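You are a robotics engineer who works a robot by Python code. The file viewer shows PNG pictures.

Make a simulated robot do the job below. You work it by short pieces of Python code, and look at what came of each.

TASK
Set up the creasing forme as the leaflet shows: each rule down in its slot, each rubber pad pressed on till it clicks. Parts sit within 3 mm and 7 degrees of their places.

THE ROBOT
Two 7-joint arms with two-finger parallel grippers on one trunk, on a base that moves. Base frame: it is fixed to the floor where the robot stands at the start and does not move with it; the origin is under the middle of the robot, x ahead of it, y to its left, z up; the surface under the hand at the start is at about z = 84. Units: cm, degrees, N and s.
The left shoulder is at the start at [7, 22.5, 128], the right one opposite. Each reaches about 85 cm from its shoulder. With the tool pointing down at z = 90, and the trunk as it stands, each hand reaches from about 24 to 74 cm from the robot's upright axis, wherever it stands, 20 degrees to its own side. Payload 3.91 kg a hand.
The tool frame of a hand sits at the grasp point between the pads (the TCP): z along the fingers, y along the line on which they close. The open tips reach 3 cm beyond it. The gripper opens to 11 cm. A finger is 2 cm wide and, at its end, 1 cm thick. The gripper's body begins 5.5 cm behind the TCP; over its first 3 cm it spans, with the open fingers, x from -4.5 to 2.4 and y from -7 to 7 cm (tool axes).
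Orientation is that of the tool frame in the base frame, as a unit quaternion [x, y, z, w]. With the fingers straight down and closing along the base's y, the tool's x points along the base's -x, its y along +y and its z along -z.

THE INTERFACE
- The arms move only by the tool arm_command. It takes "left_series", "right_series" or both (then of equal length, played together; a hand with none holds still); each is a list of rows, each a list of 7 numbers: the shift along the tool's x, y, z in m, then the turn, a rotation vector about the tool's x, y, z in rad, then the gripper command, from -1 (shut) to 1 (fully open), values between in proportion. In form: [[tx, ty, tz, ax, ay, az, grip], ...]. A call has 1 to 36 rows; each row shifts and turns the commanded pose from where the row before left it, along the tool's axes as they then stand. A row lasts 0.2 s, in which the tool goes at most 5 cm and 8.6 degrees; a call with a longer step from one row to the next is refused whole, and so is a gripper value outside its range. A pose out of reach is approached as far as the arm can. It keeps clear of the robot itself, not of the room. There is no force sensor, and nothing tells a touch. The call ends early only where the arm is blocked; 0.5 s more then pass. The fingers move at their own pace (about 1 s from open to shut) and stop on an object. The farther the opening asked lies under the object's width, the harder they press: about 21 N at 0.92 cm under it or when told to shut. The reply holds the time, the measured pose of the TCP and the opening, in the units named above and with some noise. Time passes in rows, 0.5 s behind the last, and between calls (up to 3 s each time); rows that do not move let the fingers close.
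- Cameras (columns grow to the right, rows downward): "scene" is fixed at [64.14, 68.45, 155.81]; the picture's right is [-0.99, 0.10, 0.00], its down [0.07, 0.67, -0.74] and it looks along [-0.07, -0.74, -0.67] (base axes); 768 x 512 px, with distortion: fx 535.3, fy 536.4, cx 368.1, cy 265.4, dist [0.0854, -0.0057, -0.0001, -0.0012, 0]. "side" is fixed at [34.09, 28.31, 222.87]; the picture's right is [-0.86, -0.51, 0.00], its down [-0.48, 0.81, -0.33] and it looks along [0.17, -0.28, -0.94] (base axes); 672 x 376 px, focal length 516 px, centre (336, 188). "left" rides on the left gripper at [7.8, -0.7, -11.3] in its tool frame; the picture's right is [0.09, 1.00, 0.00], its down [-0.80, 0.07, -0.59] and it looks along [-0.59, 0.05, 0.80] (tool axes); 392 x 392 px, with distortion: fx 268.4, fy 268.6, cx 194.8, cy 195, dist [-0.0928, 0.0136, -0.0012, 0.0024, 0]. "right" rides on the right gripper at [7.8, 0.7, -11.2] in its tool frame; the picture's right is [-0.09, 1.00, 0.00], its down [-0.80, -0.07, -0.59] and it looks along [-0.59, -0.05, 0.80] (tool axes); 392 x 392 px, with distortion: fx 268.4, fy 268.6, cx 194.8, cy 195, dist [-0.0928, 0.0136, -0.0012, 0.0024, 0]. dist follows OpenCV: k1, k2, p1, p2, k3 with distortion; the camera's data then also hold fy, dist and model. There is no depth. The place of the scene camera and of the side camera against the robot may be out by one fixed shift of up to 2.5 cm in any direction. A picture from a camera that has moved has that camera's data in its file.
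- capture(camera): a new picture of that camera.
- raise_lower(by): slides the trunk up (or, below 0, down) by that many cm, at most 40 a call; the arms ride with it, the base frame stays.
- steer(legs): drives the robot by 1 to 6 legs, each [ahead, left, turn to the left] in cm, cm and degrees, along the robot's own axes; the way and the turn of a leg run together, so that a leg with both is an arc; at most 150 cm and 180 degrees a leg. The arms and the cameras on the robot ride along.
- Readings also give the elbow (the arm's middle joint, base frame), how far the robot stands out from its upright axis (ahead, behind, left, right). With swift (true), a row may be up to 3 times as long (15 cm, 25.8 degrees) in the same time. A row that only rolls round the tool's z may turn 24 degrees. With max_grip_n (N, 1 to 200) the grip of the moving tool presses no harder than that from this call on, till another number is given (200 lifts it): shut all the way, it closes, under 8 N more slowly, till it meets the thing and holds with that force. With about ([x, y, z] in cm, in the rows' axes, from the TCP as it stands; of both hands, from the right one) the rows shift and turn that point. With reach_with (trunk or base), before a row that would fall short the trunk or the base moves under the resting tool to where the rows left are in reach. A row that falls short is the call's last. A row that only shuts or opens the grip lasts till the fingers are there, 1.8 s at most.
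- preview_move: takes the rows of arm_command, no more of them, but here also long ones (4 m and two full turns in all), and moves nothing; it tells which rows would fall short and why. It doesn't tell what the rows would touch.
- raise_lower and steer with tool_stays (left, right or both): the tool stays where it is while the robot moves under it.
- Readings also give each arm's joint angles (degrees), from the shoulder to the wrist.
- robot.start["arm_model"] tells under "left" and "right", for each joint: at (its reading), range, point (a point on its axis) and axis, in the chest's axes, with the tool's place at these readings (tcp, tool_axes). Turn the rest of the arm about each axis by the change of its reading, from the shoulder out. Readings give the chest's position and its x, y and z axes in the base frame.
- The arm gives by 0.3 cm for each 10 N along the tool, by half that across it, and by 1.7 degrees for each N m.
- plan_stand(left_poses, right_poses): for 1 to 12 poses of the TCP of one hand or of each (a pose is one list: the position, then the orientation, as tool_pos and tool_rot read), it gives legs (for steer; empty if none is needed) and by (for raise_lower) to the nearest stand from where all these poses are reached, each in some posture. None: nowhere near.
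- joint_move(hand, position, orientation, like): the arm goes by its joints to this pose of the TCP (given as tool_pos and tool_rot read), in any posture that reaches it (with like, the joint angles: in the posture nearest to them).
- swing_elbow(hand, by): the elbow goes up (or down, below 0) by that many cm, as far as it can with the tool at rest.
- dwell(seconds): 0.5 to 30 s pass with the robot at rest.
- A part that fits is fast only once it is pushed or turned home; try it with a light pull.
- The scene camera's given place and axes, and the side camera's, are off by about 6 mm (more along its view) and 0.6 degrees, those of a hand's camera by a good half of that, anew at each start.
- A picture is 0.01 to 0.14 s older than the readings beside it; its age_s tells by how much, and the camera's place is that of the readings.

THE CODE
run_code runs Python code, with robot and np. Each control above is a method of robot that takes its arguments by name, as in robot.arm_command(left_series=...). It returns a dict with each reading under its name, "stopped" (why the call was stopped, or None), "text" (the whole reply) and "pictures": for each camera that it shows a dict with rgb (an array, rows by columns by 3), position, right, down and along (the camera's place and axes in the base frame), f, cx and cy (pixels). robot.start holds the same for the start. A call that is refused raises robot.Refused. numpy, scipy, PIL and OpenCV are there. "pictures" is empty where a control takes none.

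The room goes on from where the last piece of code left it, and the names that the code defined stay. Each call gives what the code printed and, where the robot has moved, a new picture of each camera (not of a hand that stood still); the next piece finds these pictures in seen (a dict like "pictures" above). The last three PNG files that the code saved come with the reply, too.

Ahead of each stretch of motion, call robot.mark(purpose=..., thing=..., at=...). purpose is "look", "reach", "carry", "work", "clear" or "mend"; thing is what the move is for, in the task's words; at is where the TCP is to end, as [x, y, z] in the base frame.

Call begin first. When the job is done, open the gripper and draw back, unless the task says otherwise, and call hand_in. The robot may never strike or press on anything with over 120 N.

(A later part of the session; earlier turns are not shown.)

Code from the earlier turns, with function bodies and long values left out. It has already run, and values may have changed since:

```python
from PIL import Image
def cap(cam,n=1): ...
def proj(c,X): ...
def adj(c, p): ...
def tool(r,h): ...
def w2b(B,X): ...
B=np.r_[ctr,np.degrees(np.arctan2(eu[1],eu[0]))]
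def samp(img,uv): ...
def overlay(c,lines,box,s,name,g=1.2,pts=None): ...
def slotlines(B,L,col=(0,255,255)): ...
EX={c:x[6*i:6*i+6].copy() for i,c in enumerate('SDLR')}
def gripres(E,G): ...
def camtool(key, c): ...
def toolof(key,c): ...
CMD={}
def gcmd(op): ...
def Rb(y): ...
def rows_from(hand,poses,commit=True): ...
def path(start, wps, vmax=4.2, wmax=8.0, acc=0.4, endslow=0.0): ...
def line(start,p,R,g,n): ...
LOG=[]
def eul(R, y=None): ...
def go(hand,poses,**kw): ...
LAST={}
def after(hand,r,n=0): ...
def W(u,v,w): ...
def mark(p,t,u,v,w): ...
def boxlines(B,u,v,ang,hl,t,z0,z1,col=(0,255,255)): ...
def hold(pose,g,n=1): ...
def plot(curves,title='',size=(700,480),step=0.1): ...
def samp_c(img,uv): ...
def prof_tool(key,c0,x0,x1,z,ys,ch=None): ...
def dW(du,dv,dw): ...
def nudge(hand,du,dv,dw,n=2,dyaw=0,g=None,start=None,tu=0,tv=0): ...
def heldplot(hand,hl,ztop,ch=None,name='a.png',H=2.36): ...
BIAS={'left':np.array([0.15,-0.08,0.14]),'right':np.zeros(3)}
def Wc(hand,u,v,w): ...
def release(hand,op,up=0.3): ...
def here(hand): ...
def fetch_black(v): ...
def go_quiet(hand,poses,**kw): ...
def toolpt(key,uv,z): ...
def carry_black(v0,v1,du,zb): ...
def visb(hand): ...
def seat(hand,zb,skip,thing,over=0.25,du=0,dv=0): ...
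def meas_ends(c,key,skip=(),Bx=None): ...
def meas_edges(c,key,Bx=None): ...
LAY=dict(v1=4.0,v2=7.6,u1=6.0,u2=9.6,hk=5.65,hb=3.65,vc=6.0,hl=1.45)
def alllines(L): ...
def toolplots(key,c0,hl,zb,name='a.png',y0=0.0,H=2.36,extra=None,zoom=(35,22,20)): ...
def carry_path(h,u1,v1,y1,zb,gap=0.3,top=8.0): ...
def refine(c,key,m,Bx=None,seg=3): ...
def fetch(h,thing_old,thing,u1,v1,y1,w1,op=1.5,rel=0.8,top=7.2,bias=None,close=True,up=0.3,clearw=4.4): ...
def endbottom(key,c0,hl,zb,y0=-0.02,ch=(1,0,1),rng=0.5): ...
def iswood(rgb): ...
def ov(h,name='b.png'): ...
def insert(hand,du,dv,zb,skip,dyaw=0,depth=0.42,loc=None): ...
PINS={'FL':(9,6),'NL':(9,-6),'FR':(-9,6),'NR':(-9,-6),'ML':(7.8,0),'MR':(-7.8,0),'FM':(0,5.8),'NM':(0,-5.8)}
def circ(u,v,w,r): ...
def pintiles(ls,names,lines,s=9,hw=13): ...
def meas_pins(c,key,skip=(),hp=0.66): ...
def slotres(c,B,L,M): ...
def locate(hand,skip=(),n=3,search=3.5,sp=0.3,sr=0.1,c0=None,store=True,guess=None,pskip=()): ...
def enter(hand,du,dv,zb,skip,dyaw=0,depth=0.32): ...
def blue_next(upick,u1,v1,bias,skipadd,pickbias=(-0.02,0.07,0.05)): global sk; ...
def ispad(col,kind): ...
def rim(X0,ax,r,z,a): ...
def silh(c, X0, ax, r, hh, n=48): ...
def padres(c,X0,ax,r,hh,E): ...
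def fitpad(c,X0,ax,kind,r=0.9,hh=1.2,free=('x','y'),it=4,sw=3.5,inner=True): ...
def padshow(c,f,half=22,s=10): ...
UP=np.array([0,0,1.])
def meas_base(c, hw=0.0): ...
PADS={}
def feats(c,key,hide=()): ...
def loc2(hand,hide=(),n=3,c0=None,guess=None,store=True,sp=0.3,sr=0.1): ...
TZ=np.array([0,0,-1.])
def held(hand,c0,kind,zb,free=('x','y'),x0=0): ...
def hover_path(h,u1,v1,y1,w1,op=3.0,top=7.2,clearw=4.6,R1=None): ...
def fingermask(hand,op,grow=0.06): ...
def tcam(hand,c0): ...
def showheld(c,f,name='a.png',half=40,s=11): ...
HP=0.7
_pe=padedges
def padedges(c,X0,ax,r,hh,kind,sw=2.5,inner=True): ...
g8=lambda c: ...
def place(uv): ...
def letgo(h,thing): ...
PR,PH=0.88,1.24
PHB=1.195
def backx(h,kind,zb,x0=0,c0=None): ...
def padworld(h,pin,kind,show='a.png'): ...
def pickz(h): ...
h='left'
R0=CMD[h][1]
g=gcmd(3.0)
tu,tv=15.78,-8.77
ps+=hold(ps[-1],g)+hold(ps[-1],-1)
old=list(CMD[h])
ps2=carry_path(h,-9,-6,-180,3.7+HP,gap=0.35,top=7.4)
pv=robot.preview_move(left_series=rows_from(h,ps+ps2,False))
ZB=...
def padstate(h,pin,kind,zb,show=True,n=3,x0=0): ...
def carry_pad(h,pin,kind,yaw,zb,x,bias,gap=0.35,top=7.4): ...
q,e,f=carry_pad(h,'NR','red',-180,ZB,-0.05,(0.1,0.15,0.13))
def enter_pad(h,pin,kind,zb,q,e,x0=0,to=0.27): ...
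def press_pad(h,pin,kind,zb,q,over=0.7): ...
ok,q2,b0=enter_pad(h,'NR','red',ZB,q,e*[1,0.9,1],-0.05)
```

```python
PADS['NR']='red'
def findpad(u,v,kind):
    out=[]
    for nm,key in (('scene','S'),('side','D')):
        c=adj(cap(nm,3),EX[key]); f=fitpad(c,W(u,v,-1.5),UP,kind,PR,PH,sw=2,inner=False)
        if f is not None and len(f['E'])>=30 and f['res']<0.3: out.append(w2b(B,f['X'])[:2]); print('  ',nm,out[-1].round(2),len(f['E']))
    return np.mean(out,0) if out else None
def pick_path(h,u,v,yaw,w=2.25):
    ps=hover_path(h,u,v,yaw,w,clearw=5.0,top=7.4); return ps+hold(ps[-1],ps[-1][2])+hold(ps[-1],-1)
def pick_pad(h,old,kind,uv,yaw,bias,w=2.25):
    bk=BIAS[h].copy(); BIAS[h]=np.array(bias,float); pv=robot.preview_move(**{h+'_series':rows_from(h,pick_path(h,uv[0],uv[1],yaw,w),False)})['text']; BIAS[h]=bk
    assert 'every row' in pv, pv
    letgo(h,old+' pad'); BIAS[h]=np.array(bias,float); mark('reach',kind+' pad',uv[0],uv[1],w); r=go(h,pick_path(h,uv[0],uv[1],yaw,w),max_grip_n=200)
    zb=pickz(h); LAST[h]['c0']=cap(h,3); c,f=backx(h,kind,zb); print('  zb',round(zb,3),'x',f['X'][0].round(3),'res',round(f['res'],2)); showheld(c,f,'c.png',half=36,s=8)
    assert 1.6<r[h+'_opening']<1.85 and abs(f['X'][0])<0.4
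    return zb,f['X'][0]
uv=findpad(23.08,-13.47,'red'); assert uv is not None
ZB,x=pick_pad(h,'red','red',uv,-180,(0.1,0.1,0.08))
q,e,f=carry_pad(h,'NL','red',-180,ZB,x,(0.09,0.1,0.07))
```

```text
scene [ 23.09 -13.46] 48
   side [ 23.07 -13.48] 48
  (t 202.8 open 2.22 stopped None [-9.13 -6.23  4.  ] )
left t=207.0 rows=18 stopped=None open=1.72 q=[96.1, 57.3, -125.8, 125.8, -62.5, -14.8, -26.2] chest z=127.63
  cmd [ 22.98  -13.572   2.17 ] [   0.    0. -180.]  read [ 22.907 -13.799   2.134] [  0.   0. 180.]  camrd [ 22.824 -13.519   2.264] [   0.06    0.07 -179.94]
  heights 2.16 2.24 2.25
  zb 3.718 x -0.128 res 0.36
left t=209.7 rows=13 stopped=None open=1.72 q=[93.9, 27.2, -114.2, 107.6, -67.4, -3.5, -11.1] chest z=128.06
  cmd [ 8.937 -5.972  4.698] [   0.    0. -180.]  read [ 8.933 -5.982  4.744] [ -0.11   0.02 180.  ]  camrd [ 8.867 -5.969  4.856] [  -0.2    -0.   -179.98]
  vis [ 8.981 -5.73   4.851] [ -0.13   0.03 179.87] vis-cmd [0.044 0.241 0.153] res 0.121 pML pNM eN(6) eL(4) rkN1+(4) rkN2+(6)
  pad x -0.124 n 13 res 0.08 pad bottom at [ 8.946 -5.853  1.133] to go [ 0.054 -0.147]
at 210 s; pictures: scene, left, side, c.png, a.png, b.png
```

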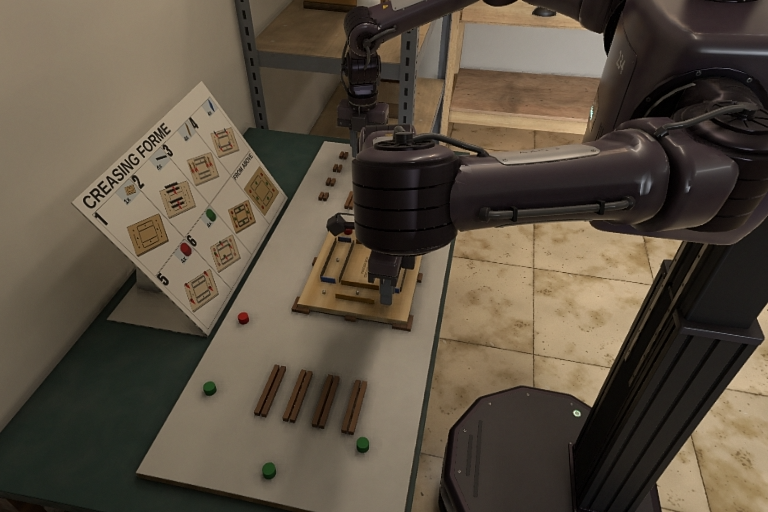

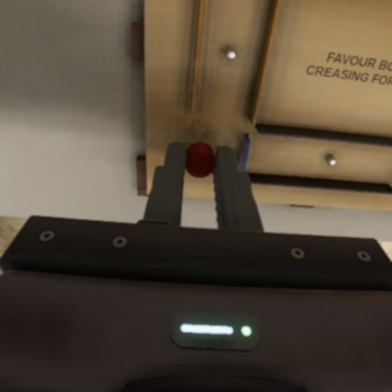

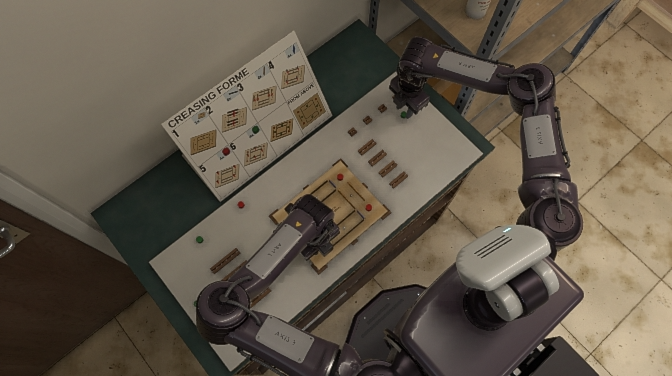

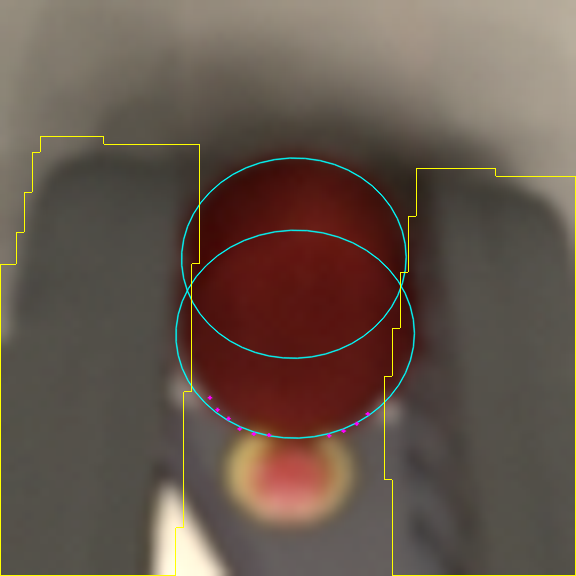

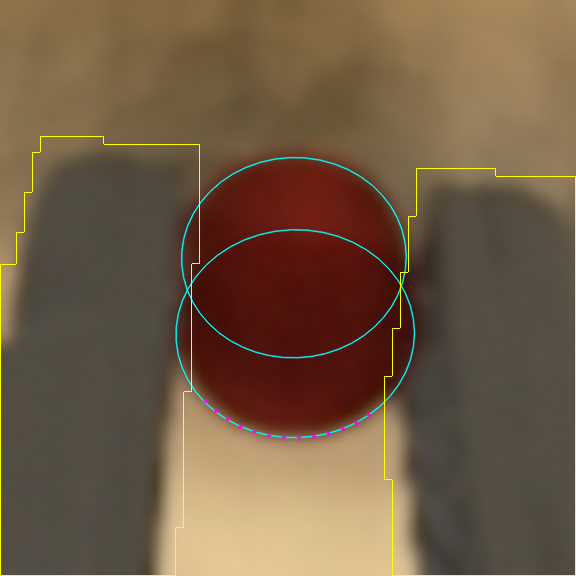

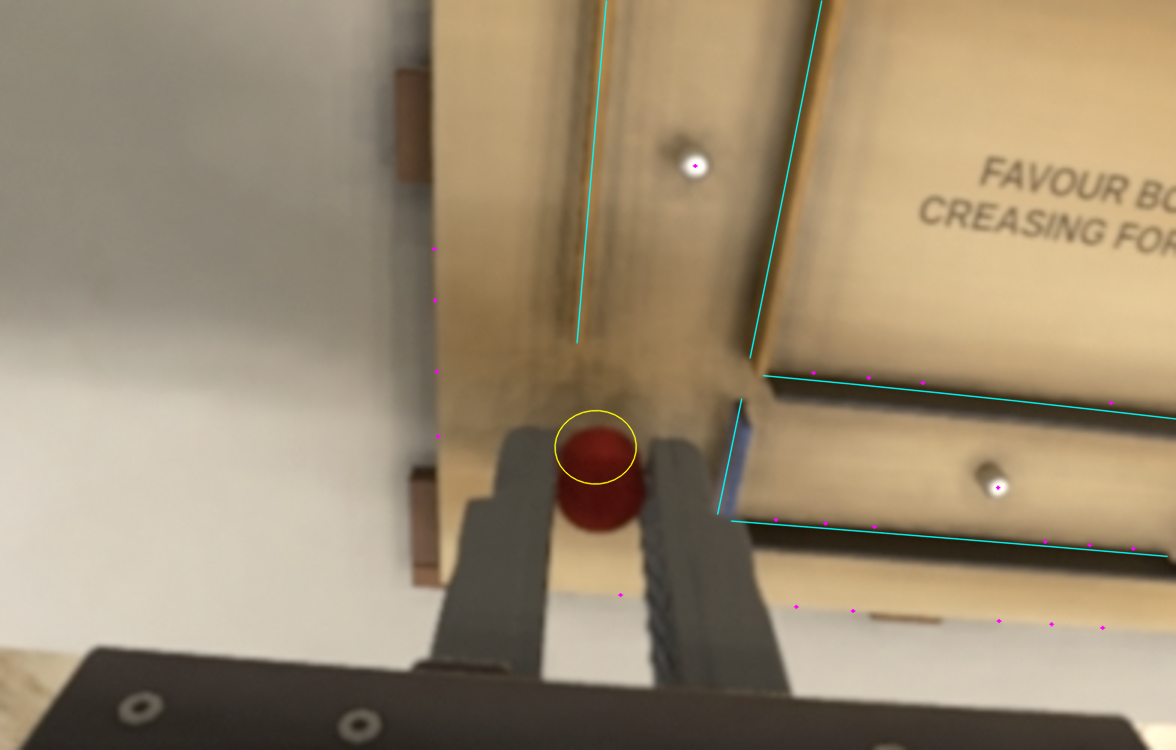

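```python
def showres(h):
    print({k:(v[0,2:4].round(2).tolist() if k[0]=='p' else round(float(v[:,2].mean()),3)) for k,v in feats(LAST[h]['c2'],h[0].upper(),(HIDE,)).items()})
HIDE='NL'; showres(h)
_mb=meas_base
meas_base=lambda c:{}
c2=loc2(h,('NL',),c0=LAST[h]['c0'],store=False); p,R=camtool('L',c2); print(w2b(B,p+R@f['X']).round(3))
meas_base=_mb
print({k:round(float(v[:,2].mean()),3) for k,v in meas_base(c2).items()})
for hh,l in LOG:
    if hh=='left' and l['r']['time_s'] in (197.1,198.3): print({k:round(float(v[:,2].mean()),3) for k,v in meas_base(l['c2']).items()})
```

```text
{'pML': [0.0, -0.02], 'pNM': [0.0, 0.01], 'eN': -0.018, 'eL': -0.006, 'rkN1+': 0.178, 'rkN2+': 0.138}
  vis [ 8.995 -5.706  4.87 ] [ -0.22  -0.02 179.84] vis-cmd [0.058 0.265 0.172] res 0.042 pML pNM eN(6) eL(4)
[ 8.954 -5.832  1.153]
{'rkN1a': 0.182, 'rkN2a': 0.133}
{'rkN2a': 0.152}
{'rkN2a': 0.151}
at 210 s; pictures: none, as the robot has not moved
```

```python
ok,q2,b0=enter_pad(h,'NL','red',ZB,q,np.array([0.05,-0.17,0]),x); print(ok)
if ok: print('fast',press_pad(h,'NL','red',ZB,q2))
```

```text
left t=210.8 rows=5 stopped=None open=1.72 q=[92.9, 27.0, -114.7, 107.3, -66.6, -4.5, -11.3] chest z=128.07
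  cmd [ 8.987 -6.142  3.834] [   0.    0. -180.]  read [ 8.853 -6.156  3.904] [ -0.11   0.02 180.  ]  camrd [ 8.866 -6.136  3.984] [ -0.27   0.02 179.96]
  vis [ 9.063 -5.994  4.012] [ -0.24   0.07 179.85] vis-cmd [0.076 0.148 0.178] res 0.111 pML pNM eN(6) eL(4) rkN1+(4) rkN2+(5)
  pad x -0.124 n 13 res 0.08 pad bottom at [ 9.021 -6.114  0.294] to go [-0.021  0.114]
  held back 0.024
True
left t=212.4 rows=7 stopped=None open=1.72 q=[92.3, 26.6, -114.9, 106.5, -66.4, -4.8, -11.6] chest z=128.1
  cmd [ 8.987 -6.142  3.39 ] [   0.    0. -180.]  read [ 8.898 -6.15   3.414] [ -0.11   0.02 180.  ]  camrd [ 8.833 -6.147  3.558] [  -0.      0.04 -179.99]
  vis [ 9.017 -5.976  3.489] [ -0.     0.06 179.88] vis-cmd [0.03  0.166 0.099] res 0.11 pML pNM eN(6) eL(4) rkN1+(3) rkN2+(5)
  pad height if on the pin axis 0.021 n 13 res 0.1
left t=213.7 rows=6 stopped=None open=1.77 q=[92.7, 26.6, -114.6, 106.9, -67.0, -4.4, -11.2] chest z=128.09
  cmd [ 8.987 -6.142  3.89 ] [   0.    0. -180.]  read [ 8.802 -6.308  3.704] [  0.09  -0.13 179.89]  camrd [ 8.673 -6.139  3.926] [   0.15   -0.18 -179.94]
  vis [ 9.009 -5.982  3.795] [  0.15  -0.13 179.85] vis-cmd [ 0.022  0.16  -0.095] res 0.112 pML pNM eN(6) eL(4) rkN1+(4) rkN2+(5)
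  pad height if on the pin axis 0.009 n 14 res 0.07
  pressed: hand 3.489 pad 0.021 x -0.189 | pulled: hand 3.795 pad 0.009 x 0.031
fast True
at 214 s; pictures: scene, left, side, a.png
```

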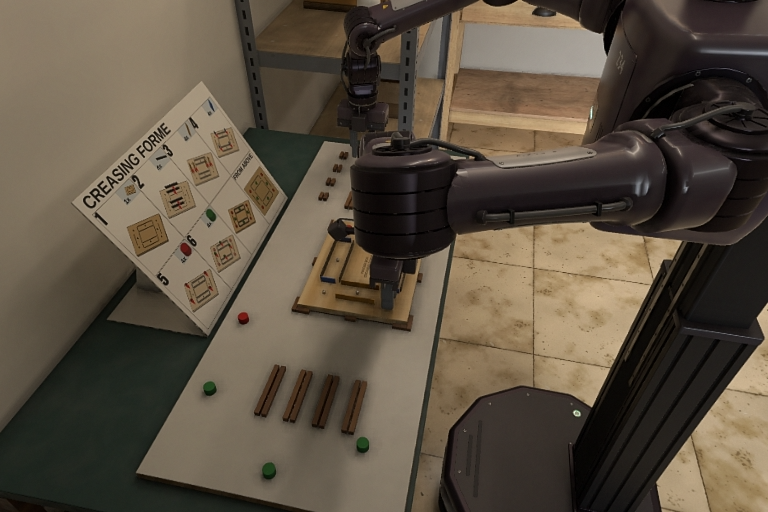

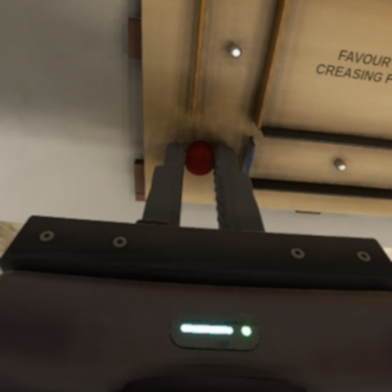

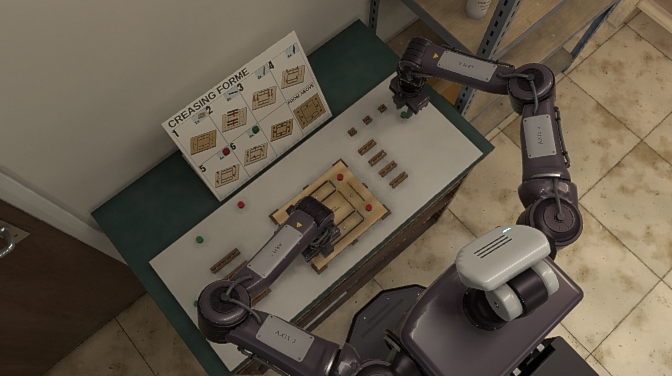

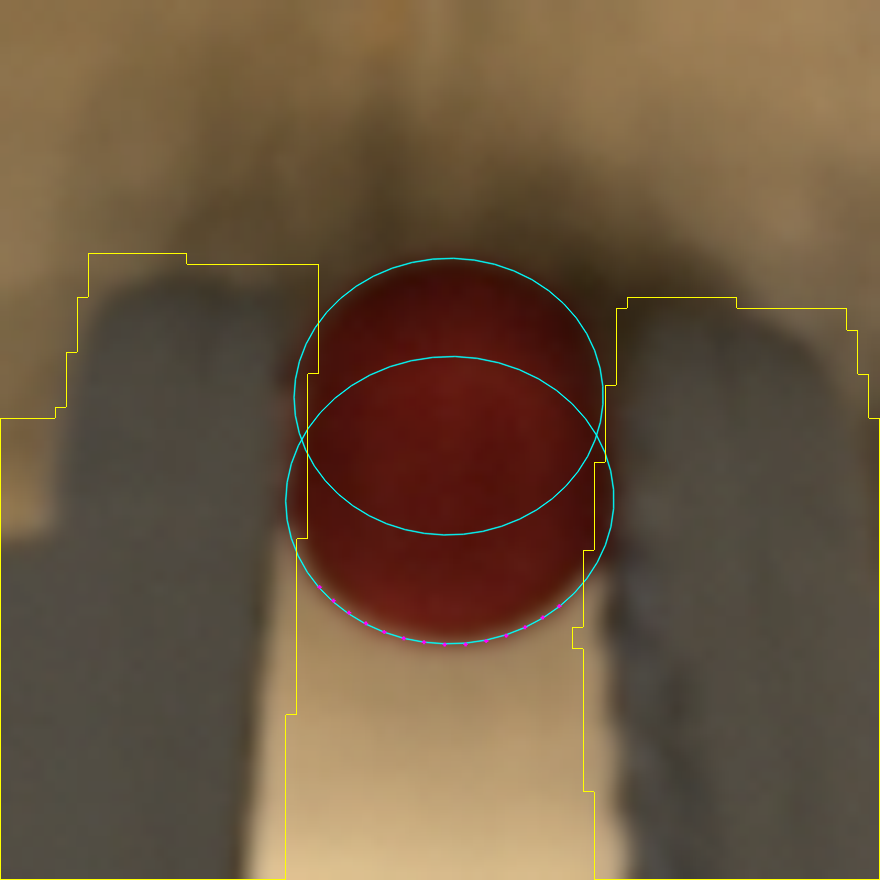

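```python
PADS['NL']='red'
uv=findpad(17.15,18.35,'red'); assert uv is not None
ZB,x=pick_pad(h,'red','red',uv,-135,(0.12,0.1,0.08),w=2.3)
ZB-=0.05; x+=0.03
q,e,f=carry_pad(h,'FL','red',-180,ZB,x,(0.06,0.16,0.12)); HIDE='FL'; showres(h)
```

```text
scene [17.15 18.35] 48
   side [17.16 18.33] 48
  (t 215.3 open 2.42 stopped None [ 8.83 -6.16  3.92] )
left t=219.6 rows=16 stopped=None open=1.69 q=[82.5, -1.2, -127.0, 19.9, -67.3, 31.0, -14.7] chest z=128.1
  cmd [17.034 18.243  2.22 ] [   0.    0. -135.]  read [16.712 18.548  2.344] [  -0.16   -0.04 -134.76]  camrd [16.801 18.692  2.342] [  -0.05    0.09 -134.72]
  heights 2.37 2.32 2.3
  zb 3.83 x -0.166 res 0.06
left t=222.6 rows=14 stopped=None open=1.69 q=[92.5, 17.8, -113.8, 78.4, -67.8, 6.7, -28.6] chest z=128.1
  cmd [8.967 5.976 4.71 ] [   0.    0. -180.]  read [8.78  5.826 4.794] [  0.   0. 180.]  camrd [8.703 6.031 4.794] [  -0.02   -0.15 -179.8 ]
  vis [8.971 6.016 4.692] [  -0.06   -0.11 -179.91] vis-cmd [ 0.004  0.04  -0.018] res 0.175 pML pFM eL(3) rkF1+(6) rkF2+(4)
  pad x -0.13 n 13 res 0.07 pad bottom at [8.939 5.879 0.912] to go [0.061 0.121]
{'pML': [-0.01, 0.0], 'pFM': [0.04, -0.03], 'eL': -0.004, 'rkF1+': 0.152, 'rkF2+': 0.187}
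at 223 s; pictures: scene, left, side, c.png, a.png, b.png
```

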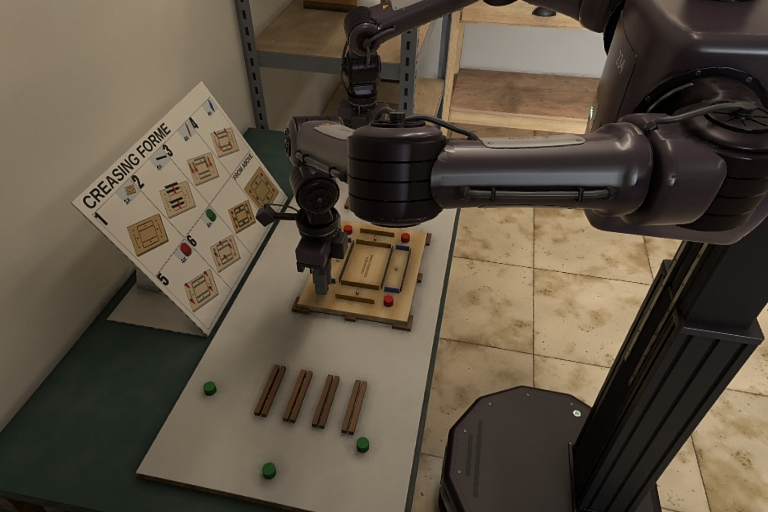

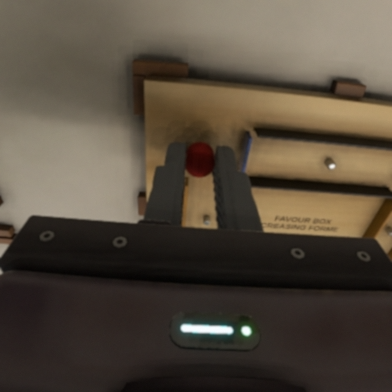

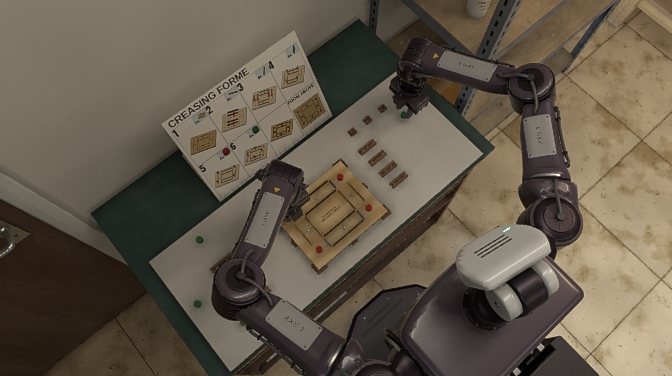

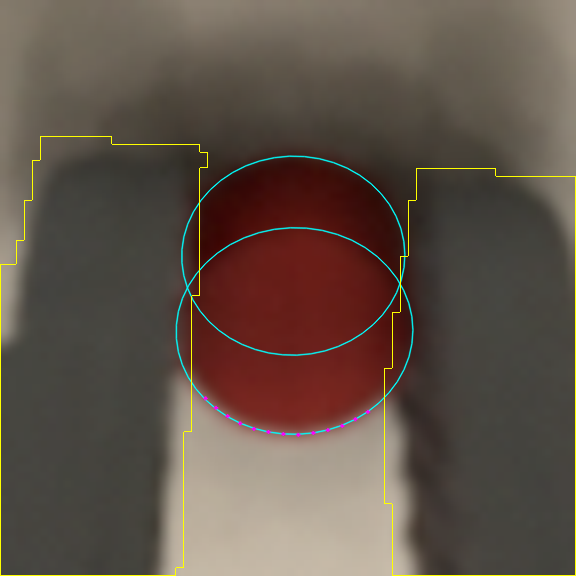

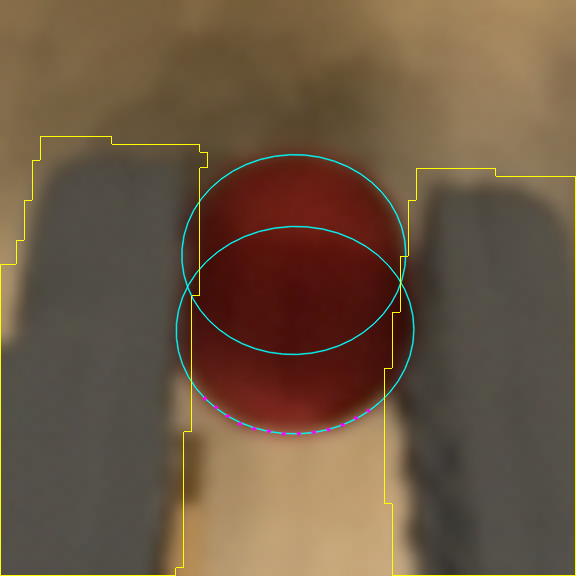

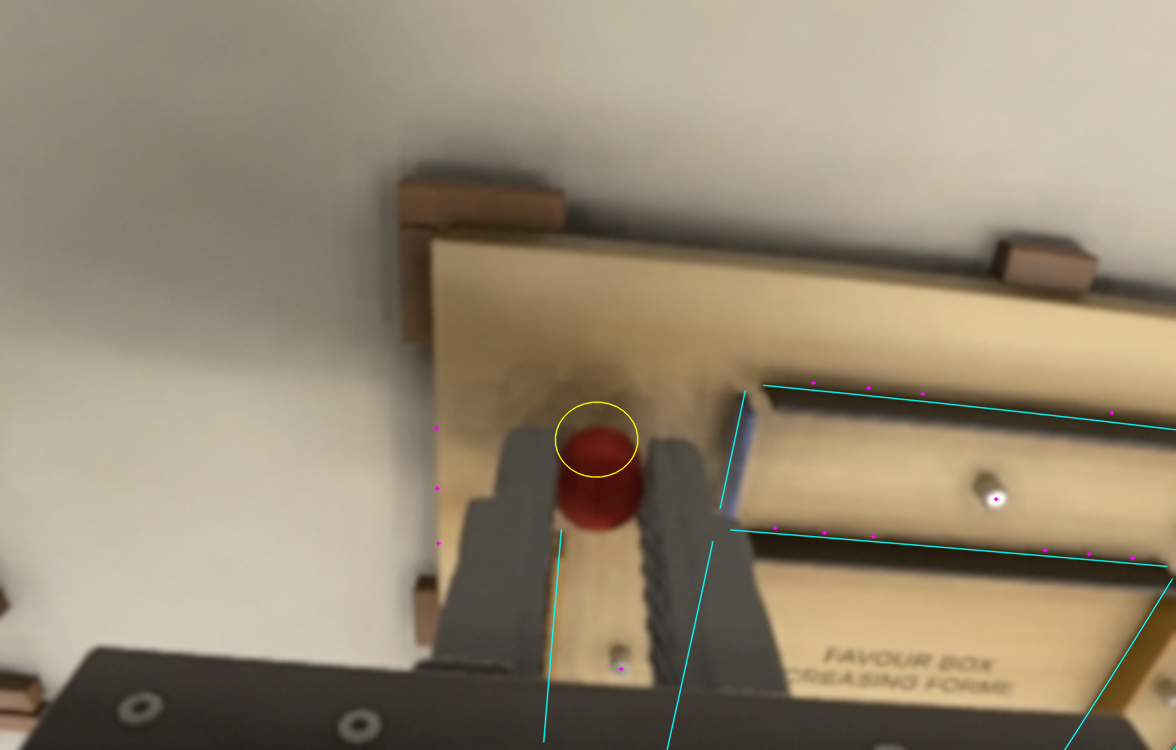

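```python
c2=loc2(h,('FL','ML'),c0=LAST[h]['c0']); p,R=camtool('L',c2); q=w2b(B,p+R@f['X']); print(q.round(3)); showres(h)
```

```text
vis [8.96  6.024 4.719] [  -0.04   -0.11 -179.88] vis-cmd [-0.007  0.048  0.008] res 0.183 pFM eL(3) rkF1+(6) rkF2+(4)
[8.93  5.886 0.939]
{'pML': [-0.03, -0.01], 'pFM': [0.01, -0.03], 'eL': -0.009, 'rkF1+': 0.151, 'rkF2+': 0.187}
at 223 s; pictures: none, as the robot has not moved
```

```python
ok,q2,b0=enter_pad(h,'FL','red',ZB,q,np.array([0.06,0.105,0]),x); print(ok)
if ok: print('fast',press_pad(h,'FL','red',ZB,q2))
```

```text
left t=223.6 rows=5 stopped=None open=1.69 q=[91.9, 17.6, -114.0, 77.7, -67.3, 6.6, -29.1] chest z=128.02
  cmd [9.027 6.081 4.042] [   0.    0. -180.]  read [8.903 5.911 4.294] [ -0.02  -0.11 180.  ]  camrd [8.869 6.114 4.438] [  -0.02   -0.1  -179.91]
  vis [9.041 6.162 4.296] [ -0.05  -0.06 179.99] vis-cmd [0.014 0.081 0.254] res 0.216 pFM eL(3) rkF1+(6) rkF2+(4)
  pad x -0.133 n 13 res 0.08 pad bottom at [9.011 6.025 0.515] to go [-0.011 -0.025]
  held back 0.245
False
at 224 s; pictures: scene, left, side
```

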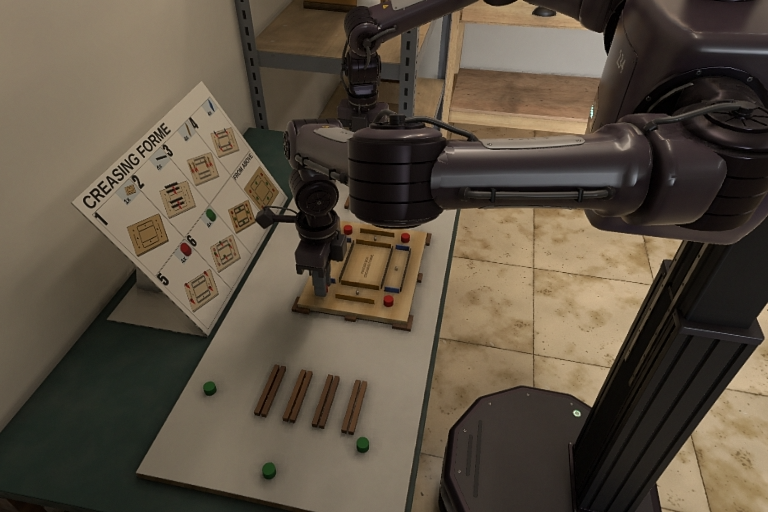

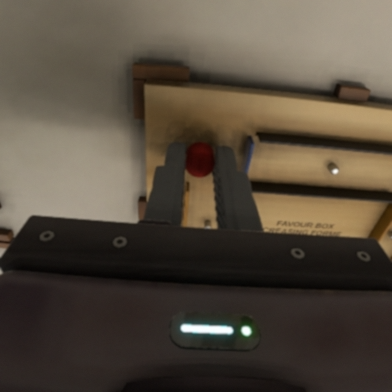

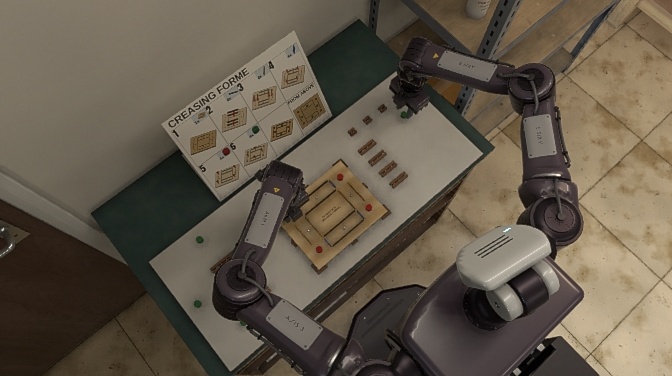

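```python
a=nudge(h,-0.01,-0.09,0.33,1); a+=hold(a[-1],-1); a+=nudge(h,0,0,-0.42,2,start=a[-1]); a+=hold(a[-1],-1); go(h,a)
ZB=3.68
q2,e2,f=padstate(h,'FL','red',ZB,show=False,n=2,x0=x); hb=visb(h)[2]-w2b(B,CMD[h][0])[2]; print('give',hb)
if hb<0.15: print('fast',press_pad(h,'FL','red',ZB,q2))
```

```text
left t=225.0 rows=5 stopped=None open=1.69 q=[91.6, 17.6, -114.1, 77.9, -67.2, 6.2, -28.8] chest z=128.13
  cmd [9.017 5.991 3.952] [   0.    0. -180.]  read [8.891 5.905 3.974] [   0.09   -0.13 -180.  ]  camrd [8.725 6.041 3.988] [  -0.05   -0.17 -179.9 ]
  vis [9.003 6.061 3.884] [  -0.06   -0.12 -179.97] vis-cmd [-0.014  0.071 -0.068] res 0.201 pFM eL(3) rkF1+(5) rkF2+(4)
  pad x -0.066 n 13 res 0.11 pad bottom at [8.972 5.988 0.204] to go [0.028 0.012]
give -0.06796238802320431
left t=226.6 rows=7 stopped=None open=1.69 q=[91.3, 17.5, -114.1, 77.5, -67.1, 6.2, -29.1] chest z=128.11
  cmd [9.017 5.991 3.598] [   0.    0. -180.]  read [8.894 5.946 3.724] [   0.19   -0.26 -180.  ]  camrd [8.832 6.007 3.904] [  -0.01   -0.29 -179.95]
  vis [9.027 6.059 3.717] [  -0.01   -0.25 -180.  ] vis-cmd [0.01  0.068 0.119] res 0.205 pFM eL(3) rkF1+(5) rkF2+(4)
  pad height if on the pin axis 0.09 n 12 res 0.1
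left t=227.9 rows=6 stopped=None open=1.76 q=[91.6, 17.8, -113.9, 77.9, -67.2, 6.2, -29.1] chest z=128.13
  cmd [9.017 5.991 4.098] [   0.    0. -180.]  read [8.967 5.974 4.044] [ -0.02  -0.11 179.89]  camrd [8.776 6.128 4.138] [  -0.09    0.05 -179.9 ]
  vis [9.03  6.081 3.998] [  -0.1     0.07 -179.96] vis-cmd [ 0.013  0.09  -0.1  ] res 0.178 pFM eL(2) rkF1+(5) rkF2+(4)
  pad height if on the pin axis 0.118 n 13 res 0.09
  pressed: hand 3.717 pad 0.09 x -0.081 | pulled: hand 3.998 pad 0.118 x 0.04
fast True
at 228 s; pictures: scene, side, a.png
```

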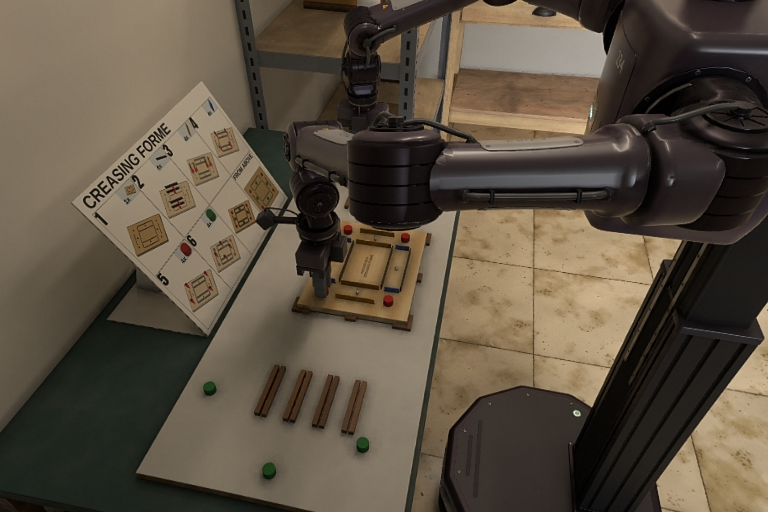

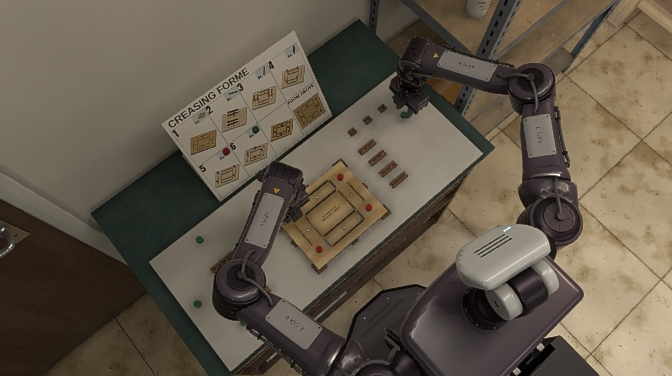

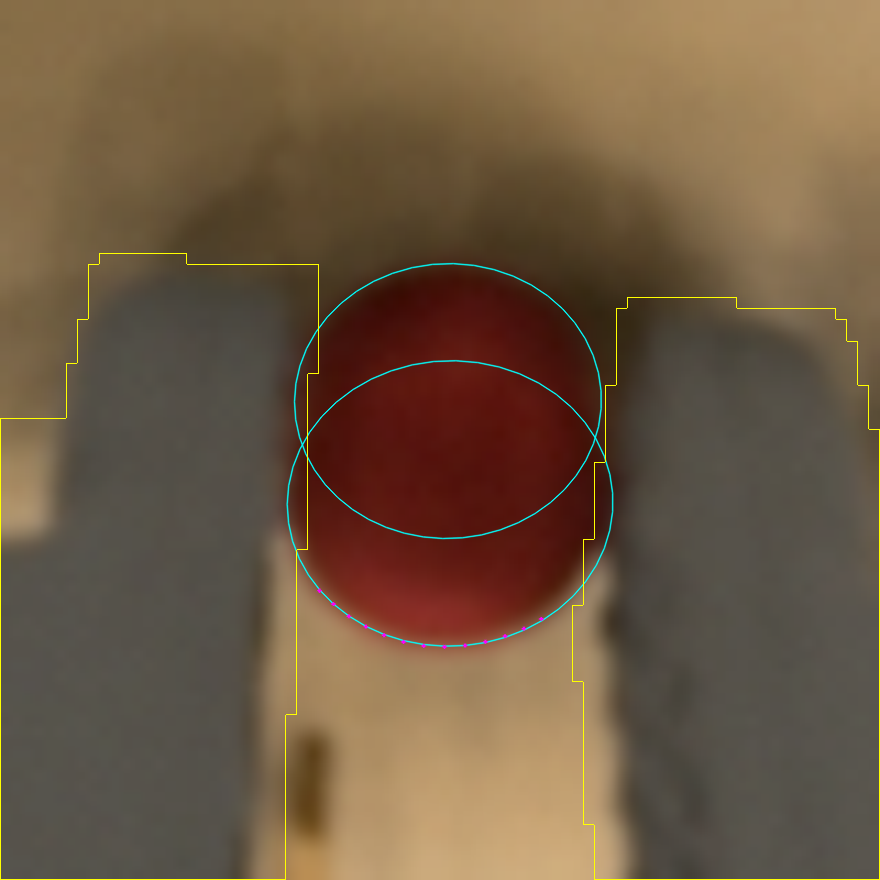

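```python
PADS['FL']='red'
GP=[findpad(31.82,17.68,'green'),findpad(35.96,-7.68,'green'),findpad(42.33,3.94,'green')]; print(GP)
bk=BIAS[h].copy(); BIAS[h]=np.array([0.08,0.12,0.06])
for yaw in (-180,-160):
    ps=pick_path(h,*GP[0],yaw,2.25); print(yaw,len(ps),robot.preview_move(left_series=rows_from(h,ps,False))['text'][:500])
BIAS[h]=bk
```

```text
scene [31.83 17.7 ] 45
   side [31.79 17.71] 48
   scene [35.94 -7.69] 46
   scene [42.34  3.95] 38
   side [42.28  3.94] 48
[array([31.81017121, 17.70407462]), array([35.93977102, -7.68983719]), array([42.31057958,  3.94738749])]
-180 16 every row is in reach
-160 16 every row is in reach
at 228 s; pictures: scene, side
```

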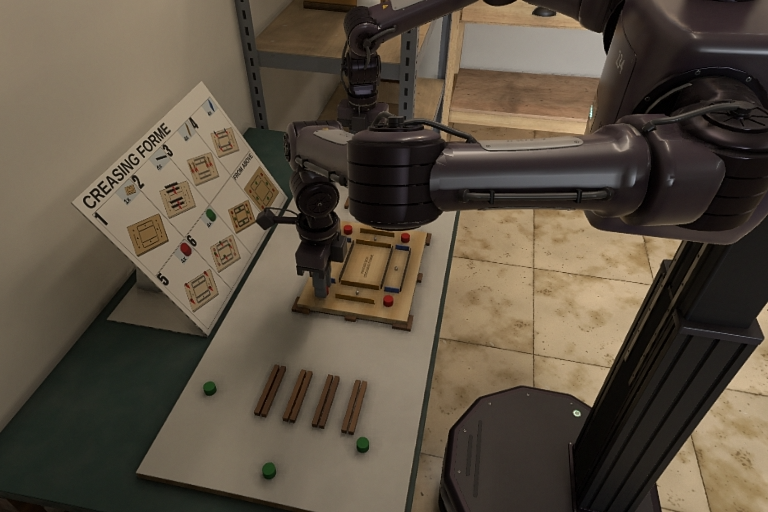

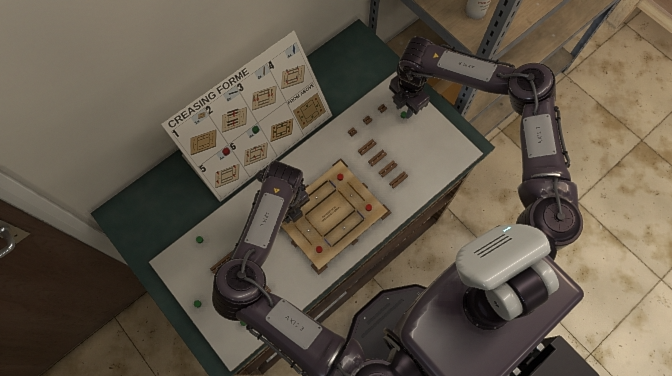

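```python
ZB,x=pick_pad(h,'red','green',GP[0],-180,(0.08,0.15,0.06),w=2.28)
ZB-=0.1; x+=0.06
q,e,f=carry_pad(h,'FM','green',-180,ZB,x,(0.03,0.08,0.03)); HIDE='FM'; showres(h)
```

```text
(t 229.5 open 2.4 stopped None [8.88 6.06 4.12] )
left t=234.1 rows=16 stopped=None open=1.7 q=[85.8, 19.1, -125.9, 33.0, -63.4, 28.0, -68.0] chest z=128.29
  cmd [31.73  17.554  2.22 ] [   0.    0. -180.]  read [31.739 17.384  2.414] [  -0.19    0.26 -180.  ]  camrd [31.627 17.375  2.553] [  -0.33    0.19 -179.91]
  heights 2.44 2.53 2.28
  zb 3.917 x -0.156 res 0.08
left t=238.9 rows=18 stopped=None open=1.7 q=[91.1, 3.8, -112.1, 68.8, -69.3, 8.4, -23.7] chest z=127.91
  cmd [-0.003  5.816  4.837] [   0.    0. -180.]  read [-0.043  5.858  4.864] [  -0.09    0.13 -180.  ]  camrd [-0.088  5.863  4.984] [  -0.18    0.31 -179.98]
  vis [0.015 5.889 4.989] [ -0.11   0.27 179.86] vis-cmd [0.018 0.073 0.151] res 0.082 pML pMR pFR pFL eL(4) eR(4) rkF1+(4) rkF2+(2)
Traceback (most recent call last):
  File "code120", line 3, in <module>
    q,e,f=carry_pad(h,'FM','green',-180,ZB,x,(0.03,0.08,0.03)); HIDE='FM'; showres(h)
          ~~~~~~~~~^^^^^^^^^^^^^^^^^^^^^^^^^^^^^^^^^^^^^^^^^^^
  File "code110", line 10, in carry_pad
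    return padstate(h,pin,kind,zb,x0=x)
  File "code110", line 2, in padstate
    c2=loc2(h,(pin,),n=n); c,f=backx(h,kind,zb,x0); p,R=LAST[h]['vis']; X=f['X'].copy()
                                                                          ~^^^^^
TypeError: 'NoneType' object is not subscriptable
at 239 s; pictures: scene, left, side, c.png
```

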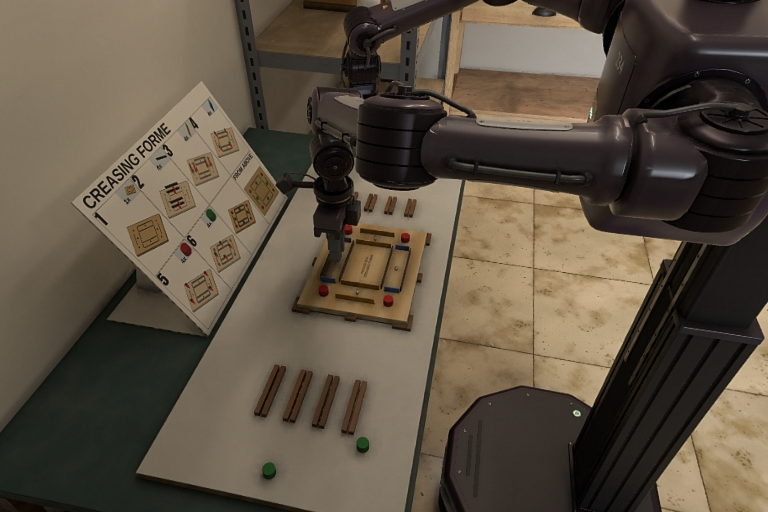

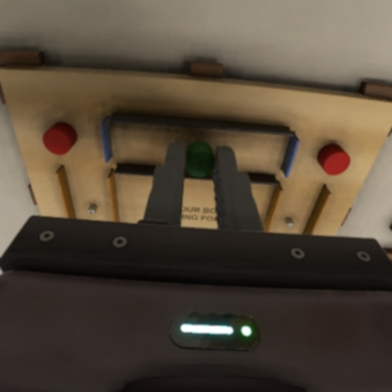

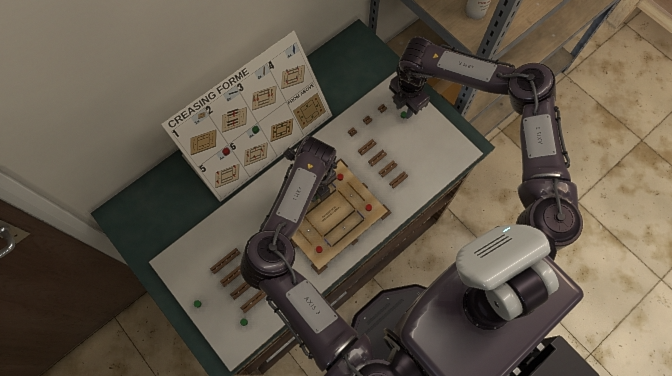

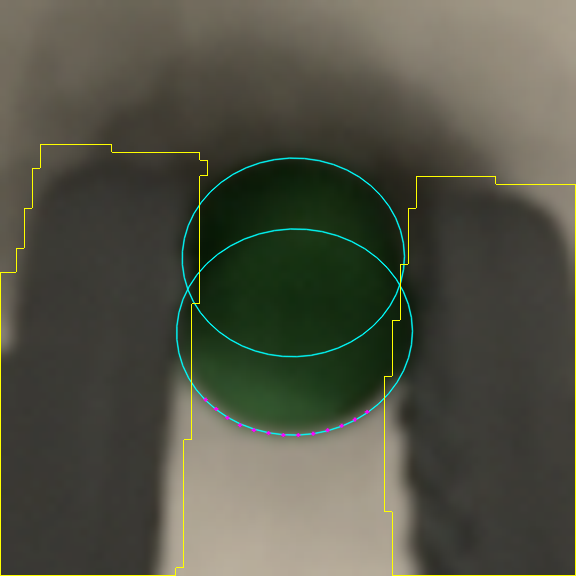

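```python
HIDE='FM'; showres(h)
c=tcam(h,LAST[h]['c0']); X=np.array([x,0.027,ZB]); a=np.linspace(0,2*np.pi,49)
im=overlay(c,[(rim(X,TZ,PR,[z]*49,a)[0],(0,255,255)) for z in (0,PHB)],(170,130,230,190),12,None,2.2); im2=overlay(c,[],(170,130,230,190),12,None,2.2); Image.fromarray(np.hstack([im,im2])).save('a.png')
p,R=LAST[h]['vis']; q=w2b(B,p+R@X); print(ZB,x,q.round(3))
print(np.round(LAST[h]['c0']['f32'][165:184,200]).astype(int).tolist())
overlay(LAST[h]['c2'],slotlines(B,LAY),(0,0,392,250),3.4,'b.png',1.2,pts=np.vstack([v[:,:2] for v in LAST[h]['m'].values()]));
```

```text
{'pML': [0.02, 0.01], 'pMR': [0.03, 0.0], 'pFR': [-0.01, -0.0], 'pFL': [0.01, -0.02], 'eL': -0.01, 'eR': 0.005, 'rkF1+': 0.158, 'rkF2+': 0.167}
3.817482077027367 -0.09597685187445712 [-0.019  5.811  1.171]
[[13, 26, 8], [13, 27, 9], [14, 28, 9], [15, 29, 10], [16, 31, 10], [16, 33, 12], [19, 38, 15], [23, 43, 19], [25, 47, 21], [28, 50, 23], [29, 49, 24], [29, 43, 22], [26, 31, 15], [44, 39, 24], [82, 67, 47], [115, 93, 66], [132, 106, 73], [137, 109, 73], [138, 109, 72]]
at 239 s; pictures: a.png, b.png
```

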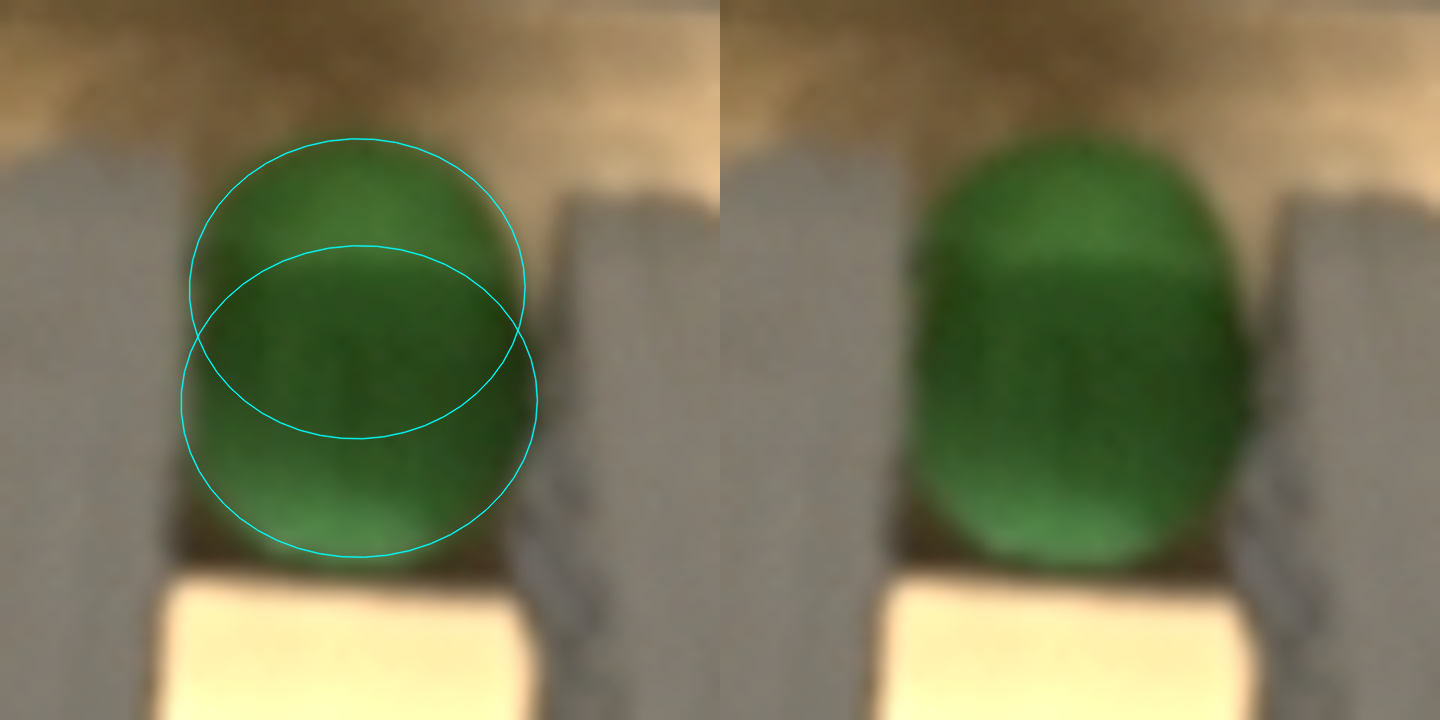

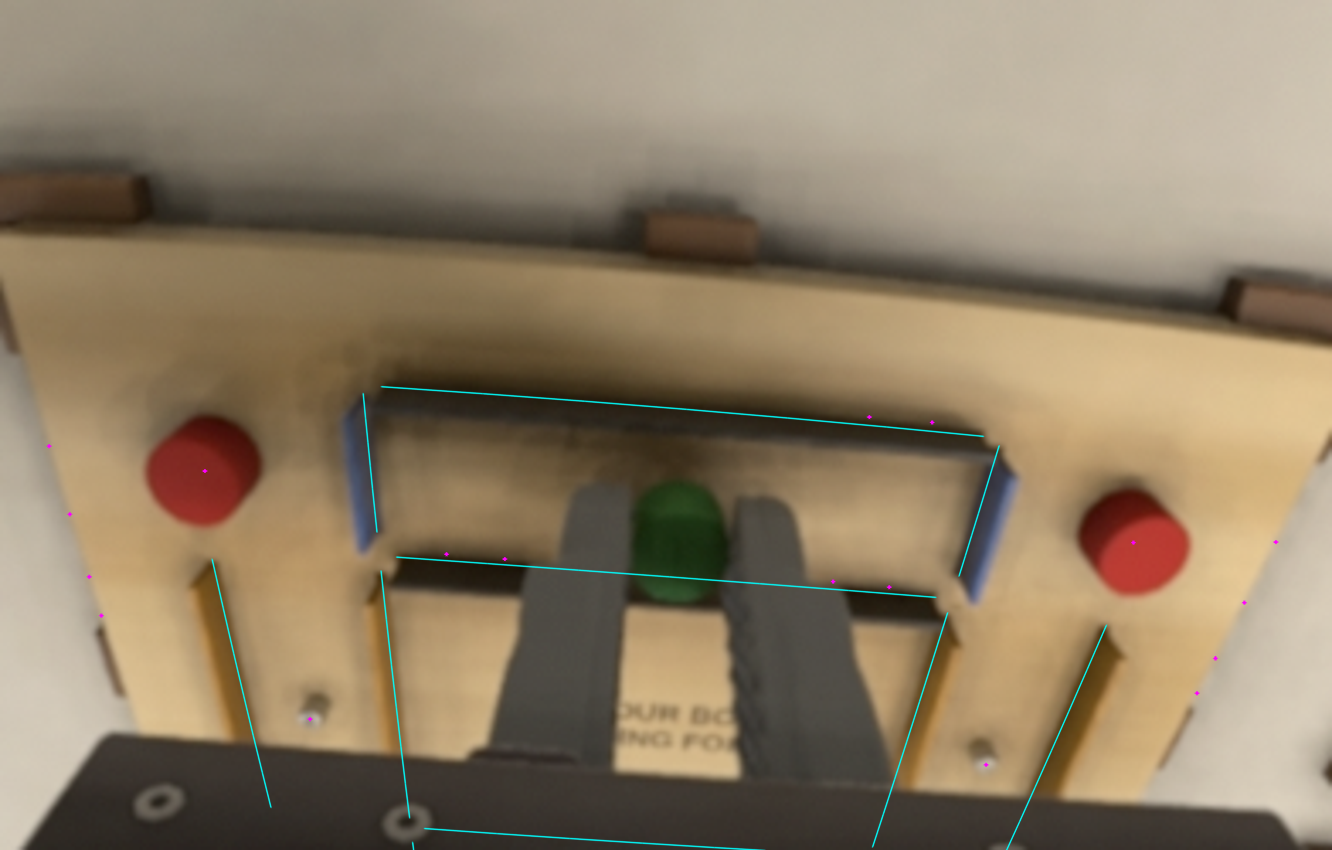

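```python
def chroma_edges(c,X0,ax,r,hh,sw):
    F=c['f32']; a,fr,nr=silh(c,X0,ax,r,hh); out=[]; mk=c.get('mask')
    for ai,fi in zip(a,fr):
        if fi!=1: continue
        q=proj(c,rim(X0,ax,r,[hh]*3,np.array([ai-.05,ai,ai+.05]))[0]); t=q[2]-q[0]; t/=np.linalg.norm(t); nn=np.array([t[1],-t[0]])
        if nn@(q[1]-proj(c,X0+ax*hh)[0])<0: nn=-nn
        if mk is not None and samp(mk.astype(np.float32),q[1]+np.array([-1,0,1,2.])[:,None]*nn).max()>0.5: continue
        s=np.linspace(-max(sw,3.5),max(sw,3.5),57); col=np.stack([samp(F[...,k],q[1]+s[:,None]*nn) for k in range(3)],1); g=col[:,1]-col[:,0]; j=np.argmax(g)
        if g[j]<7: continue
        k=np.nonzero(g[j:]<0.45*g[j])[0]
        if not len(k): continue
        k=j+k[0]; o=s[k-1]+(s[1]-s[0])*(g[k-1]-0.45*g[j])/(g[k-1]-g[k]); out.append(np.r_[ai,1,q[1]+o*nn,nn,0])
    return np.array(out).reshape(-1,7)
CHROMA=False
def padedges(c,X0,ax,r,hh,kind,sw=2.5,inner=True):
    if CHROMA and kind=='green' and c.get('back')=='only': return chroma_edges(c,X0,ax,r,hh,sw)
    E=_pe(c,X0,ax,r,hh,kind,sw,inner and not c.get('back'))
    return E[E[:,1]==1] if c.get('back')=='only' else E
CHROMA=True
f=backx(h,'green',ZB,x)[1]; print('by colour',f['X'].round(3),f['res'],'against',x)
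e=np.r_[PINS['FM'],0]-q
ok,q2,b0=enter_pad(h,'FM','green',ZB,q,e,x); print(ok)
if ok: print('fast',press_pad(h,'FM','green',ZB,q2))
```

```text
by colour [-0.13   0.027  3.817] 0.25671233247782094 against -0.09597685187445712
left t=240.0 rows=5 stopped=None open=1.7 q=[90.1, 3.6, -112.5, 68.2, -68.5, 7.9, -24.0] chest z=127.92
  cmd [0.016 5.805 3.936] [   0.    0. -180.]  read [-0.164  5.688  3.924] [  -0.21    0.15 -180.  ]  camrd [-0.108  5.81   4.1  ] [  -0.19    0.12 -179.96]
  vis [0.071 5.854 4.007] [ -0.19   0.15 179.74] vis-cmd [0.055 0.049 0.071] res 0.115 pFR pFL eL(3) eR(3) rkF1+(3) rkF2+(3)
  pad x -0.127 n 13 res 0.38 pad bottom at [0.031 5.737 0.189] to go [-0.031  0.063]
  held back -0.081
True
left t=241.5 rows=7 stopped=None open=1.7 q=[89.9, 3.4, -112.6, 67.6, -68.5, 8.0, -24.2] chest z=127.85
  cmd [0.016 5.805 3.597] [   0.    0. -180.]  read [-0.091  5.653  3.774] [  -0.09    0.13 -180.  ]  camrd [-0.108  5.731  4.023] [  -0.2     0.32 -179.89]
  vis [0.045 5.865 3.833] [ -0.19   0.34 179.85] vis-cmd [0.029 0.06  0.236] res 0.069 pFR pFL eL(3) eR(3) rkF1+(3) rkF2+(2)
  pad height if on the pin axis 0.09 n 12 res 0.34
left t=242.8 rows=6 stopped=None open=1.79 q=[90.1, 3.6, -112.4, 68.1, -68.7, 7.9, -24.0] chest z=127.87
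  cmd [0.016 5.805 4.097] [   0.    0. -180.]  read [-0.035  5.57   3.994] [ -0.21   0.15 179.89]  camrd [-0.047  5.803  4.086] [  -0.18    0.07 -180.  ]
  vis [0.048 5.868 3.928] [ -0.09   0.09 179.78] vis-cmd [ 0.032  0.063 -0.169] res 0.096 pFR pFL eL(3) eR(3) rkF1+(3) rkF2+(2)
  pad height if on the pin axis 0.092 n 13 res 0.43
  pressed: hand 3.833 pad 0.09 x -0.13 | pulled: hand 3.928 pad 0.092 x -0.061
fast True
at 243 s; pictures: scene, left, side, a.png
```

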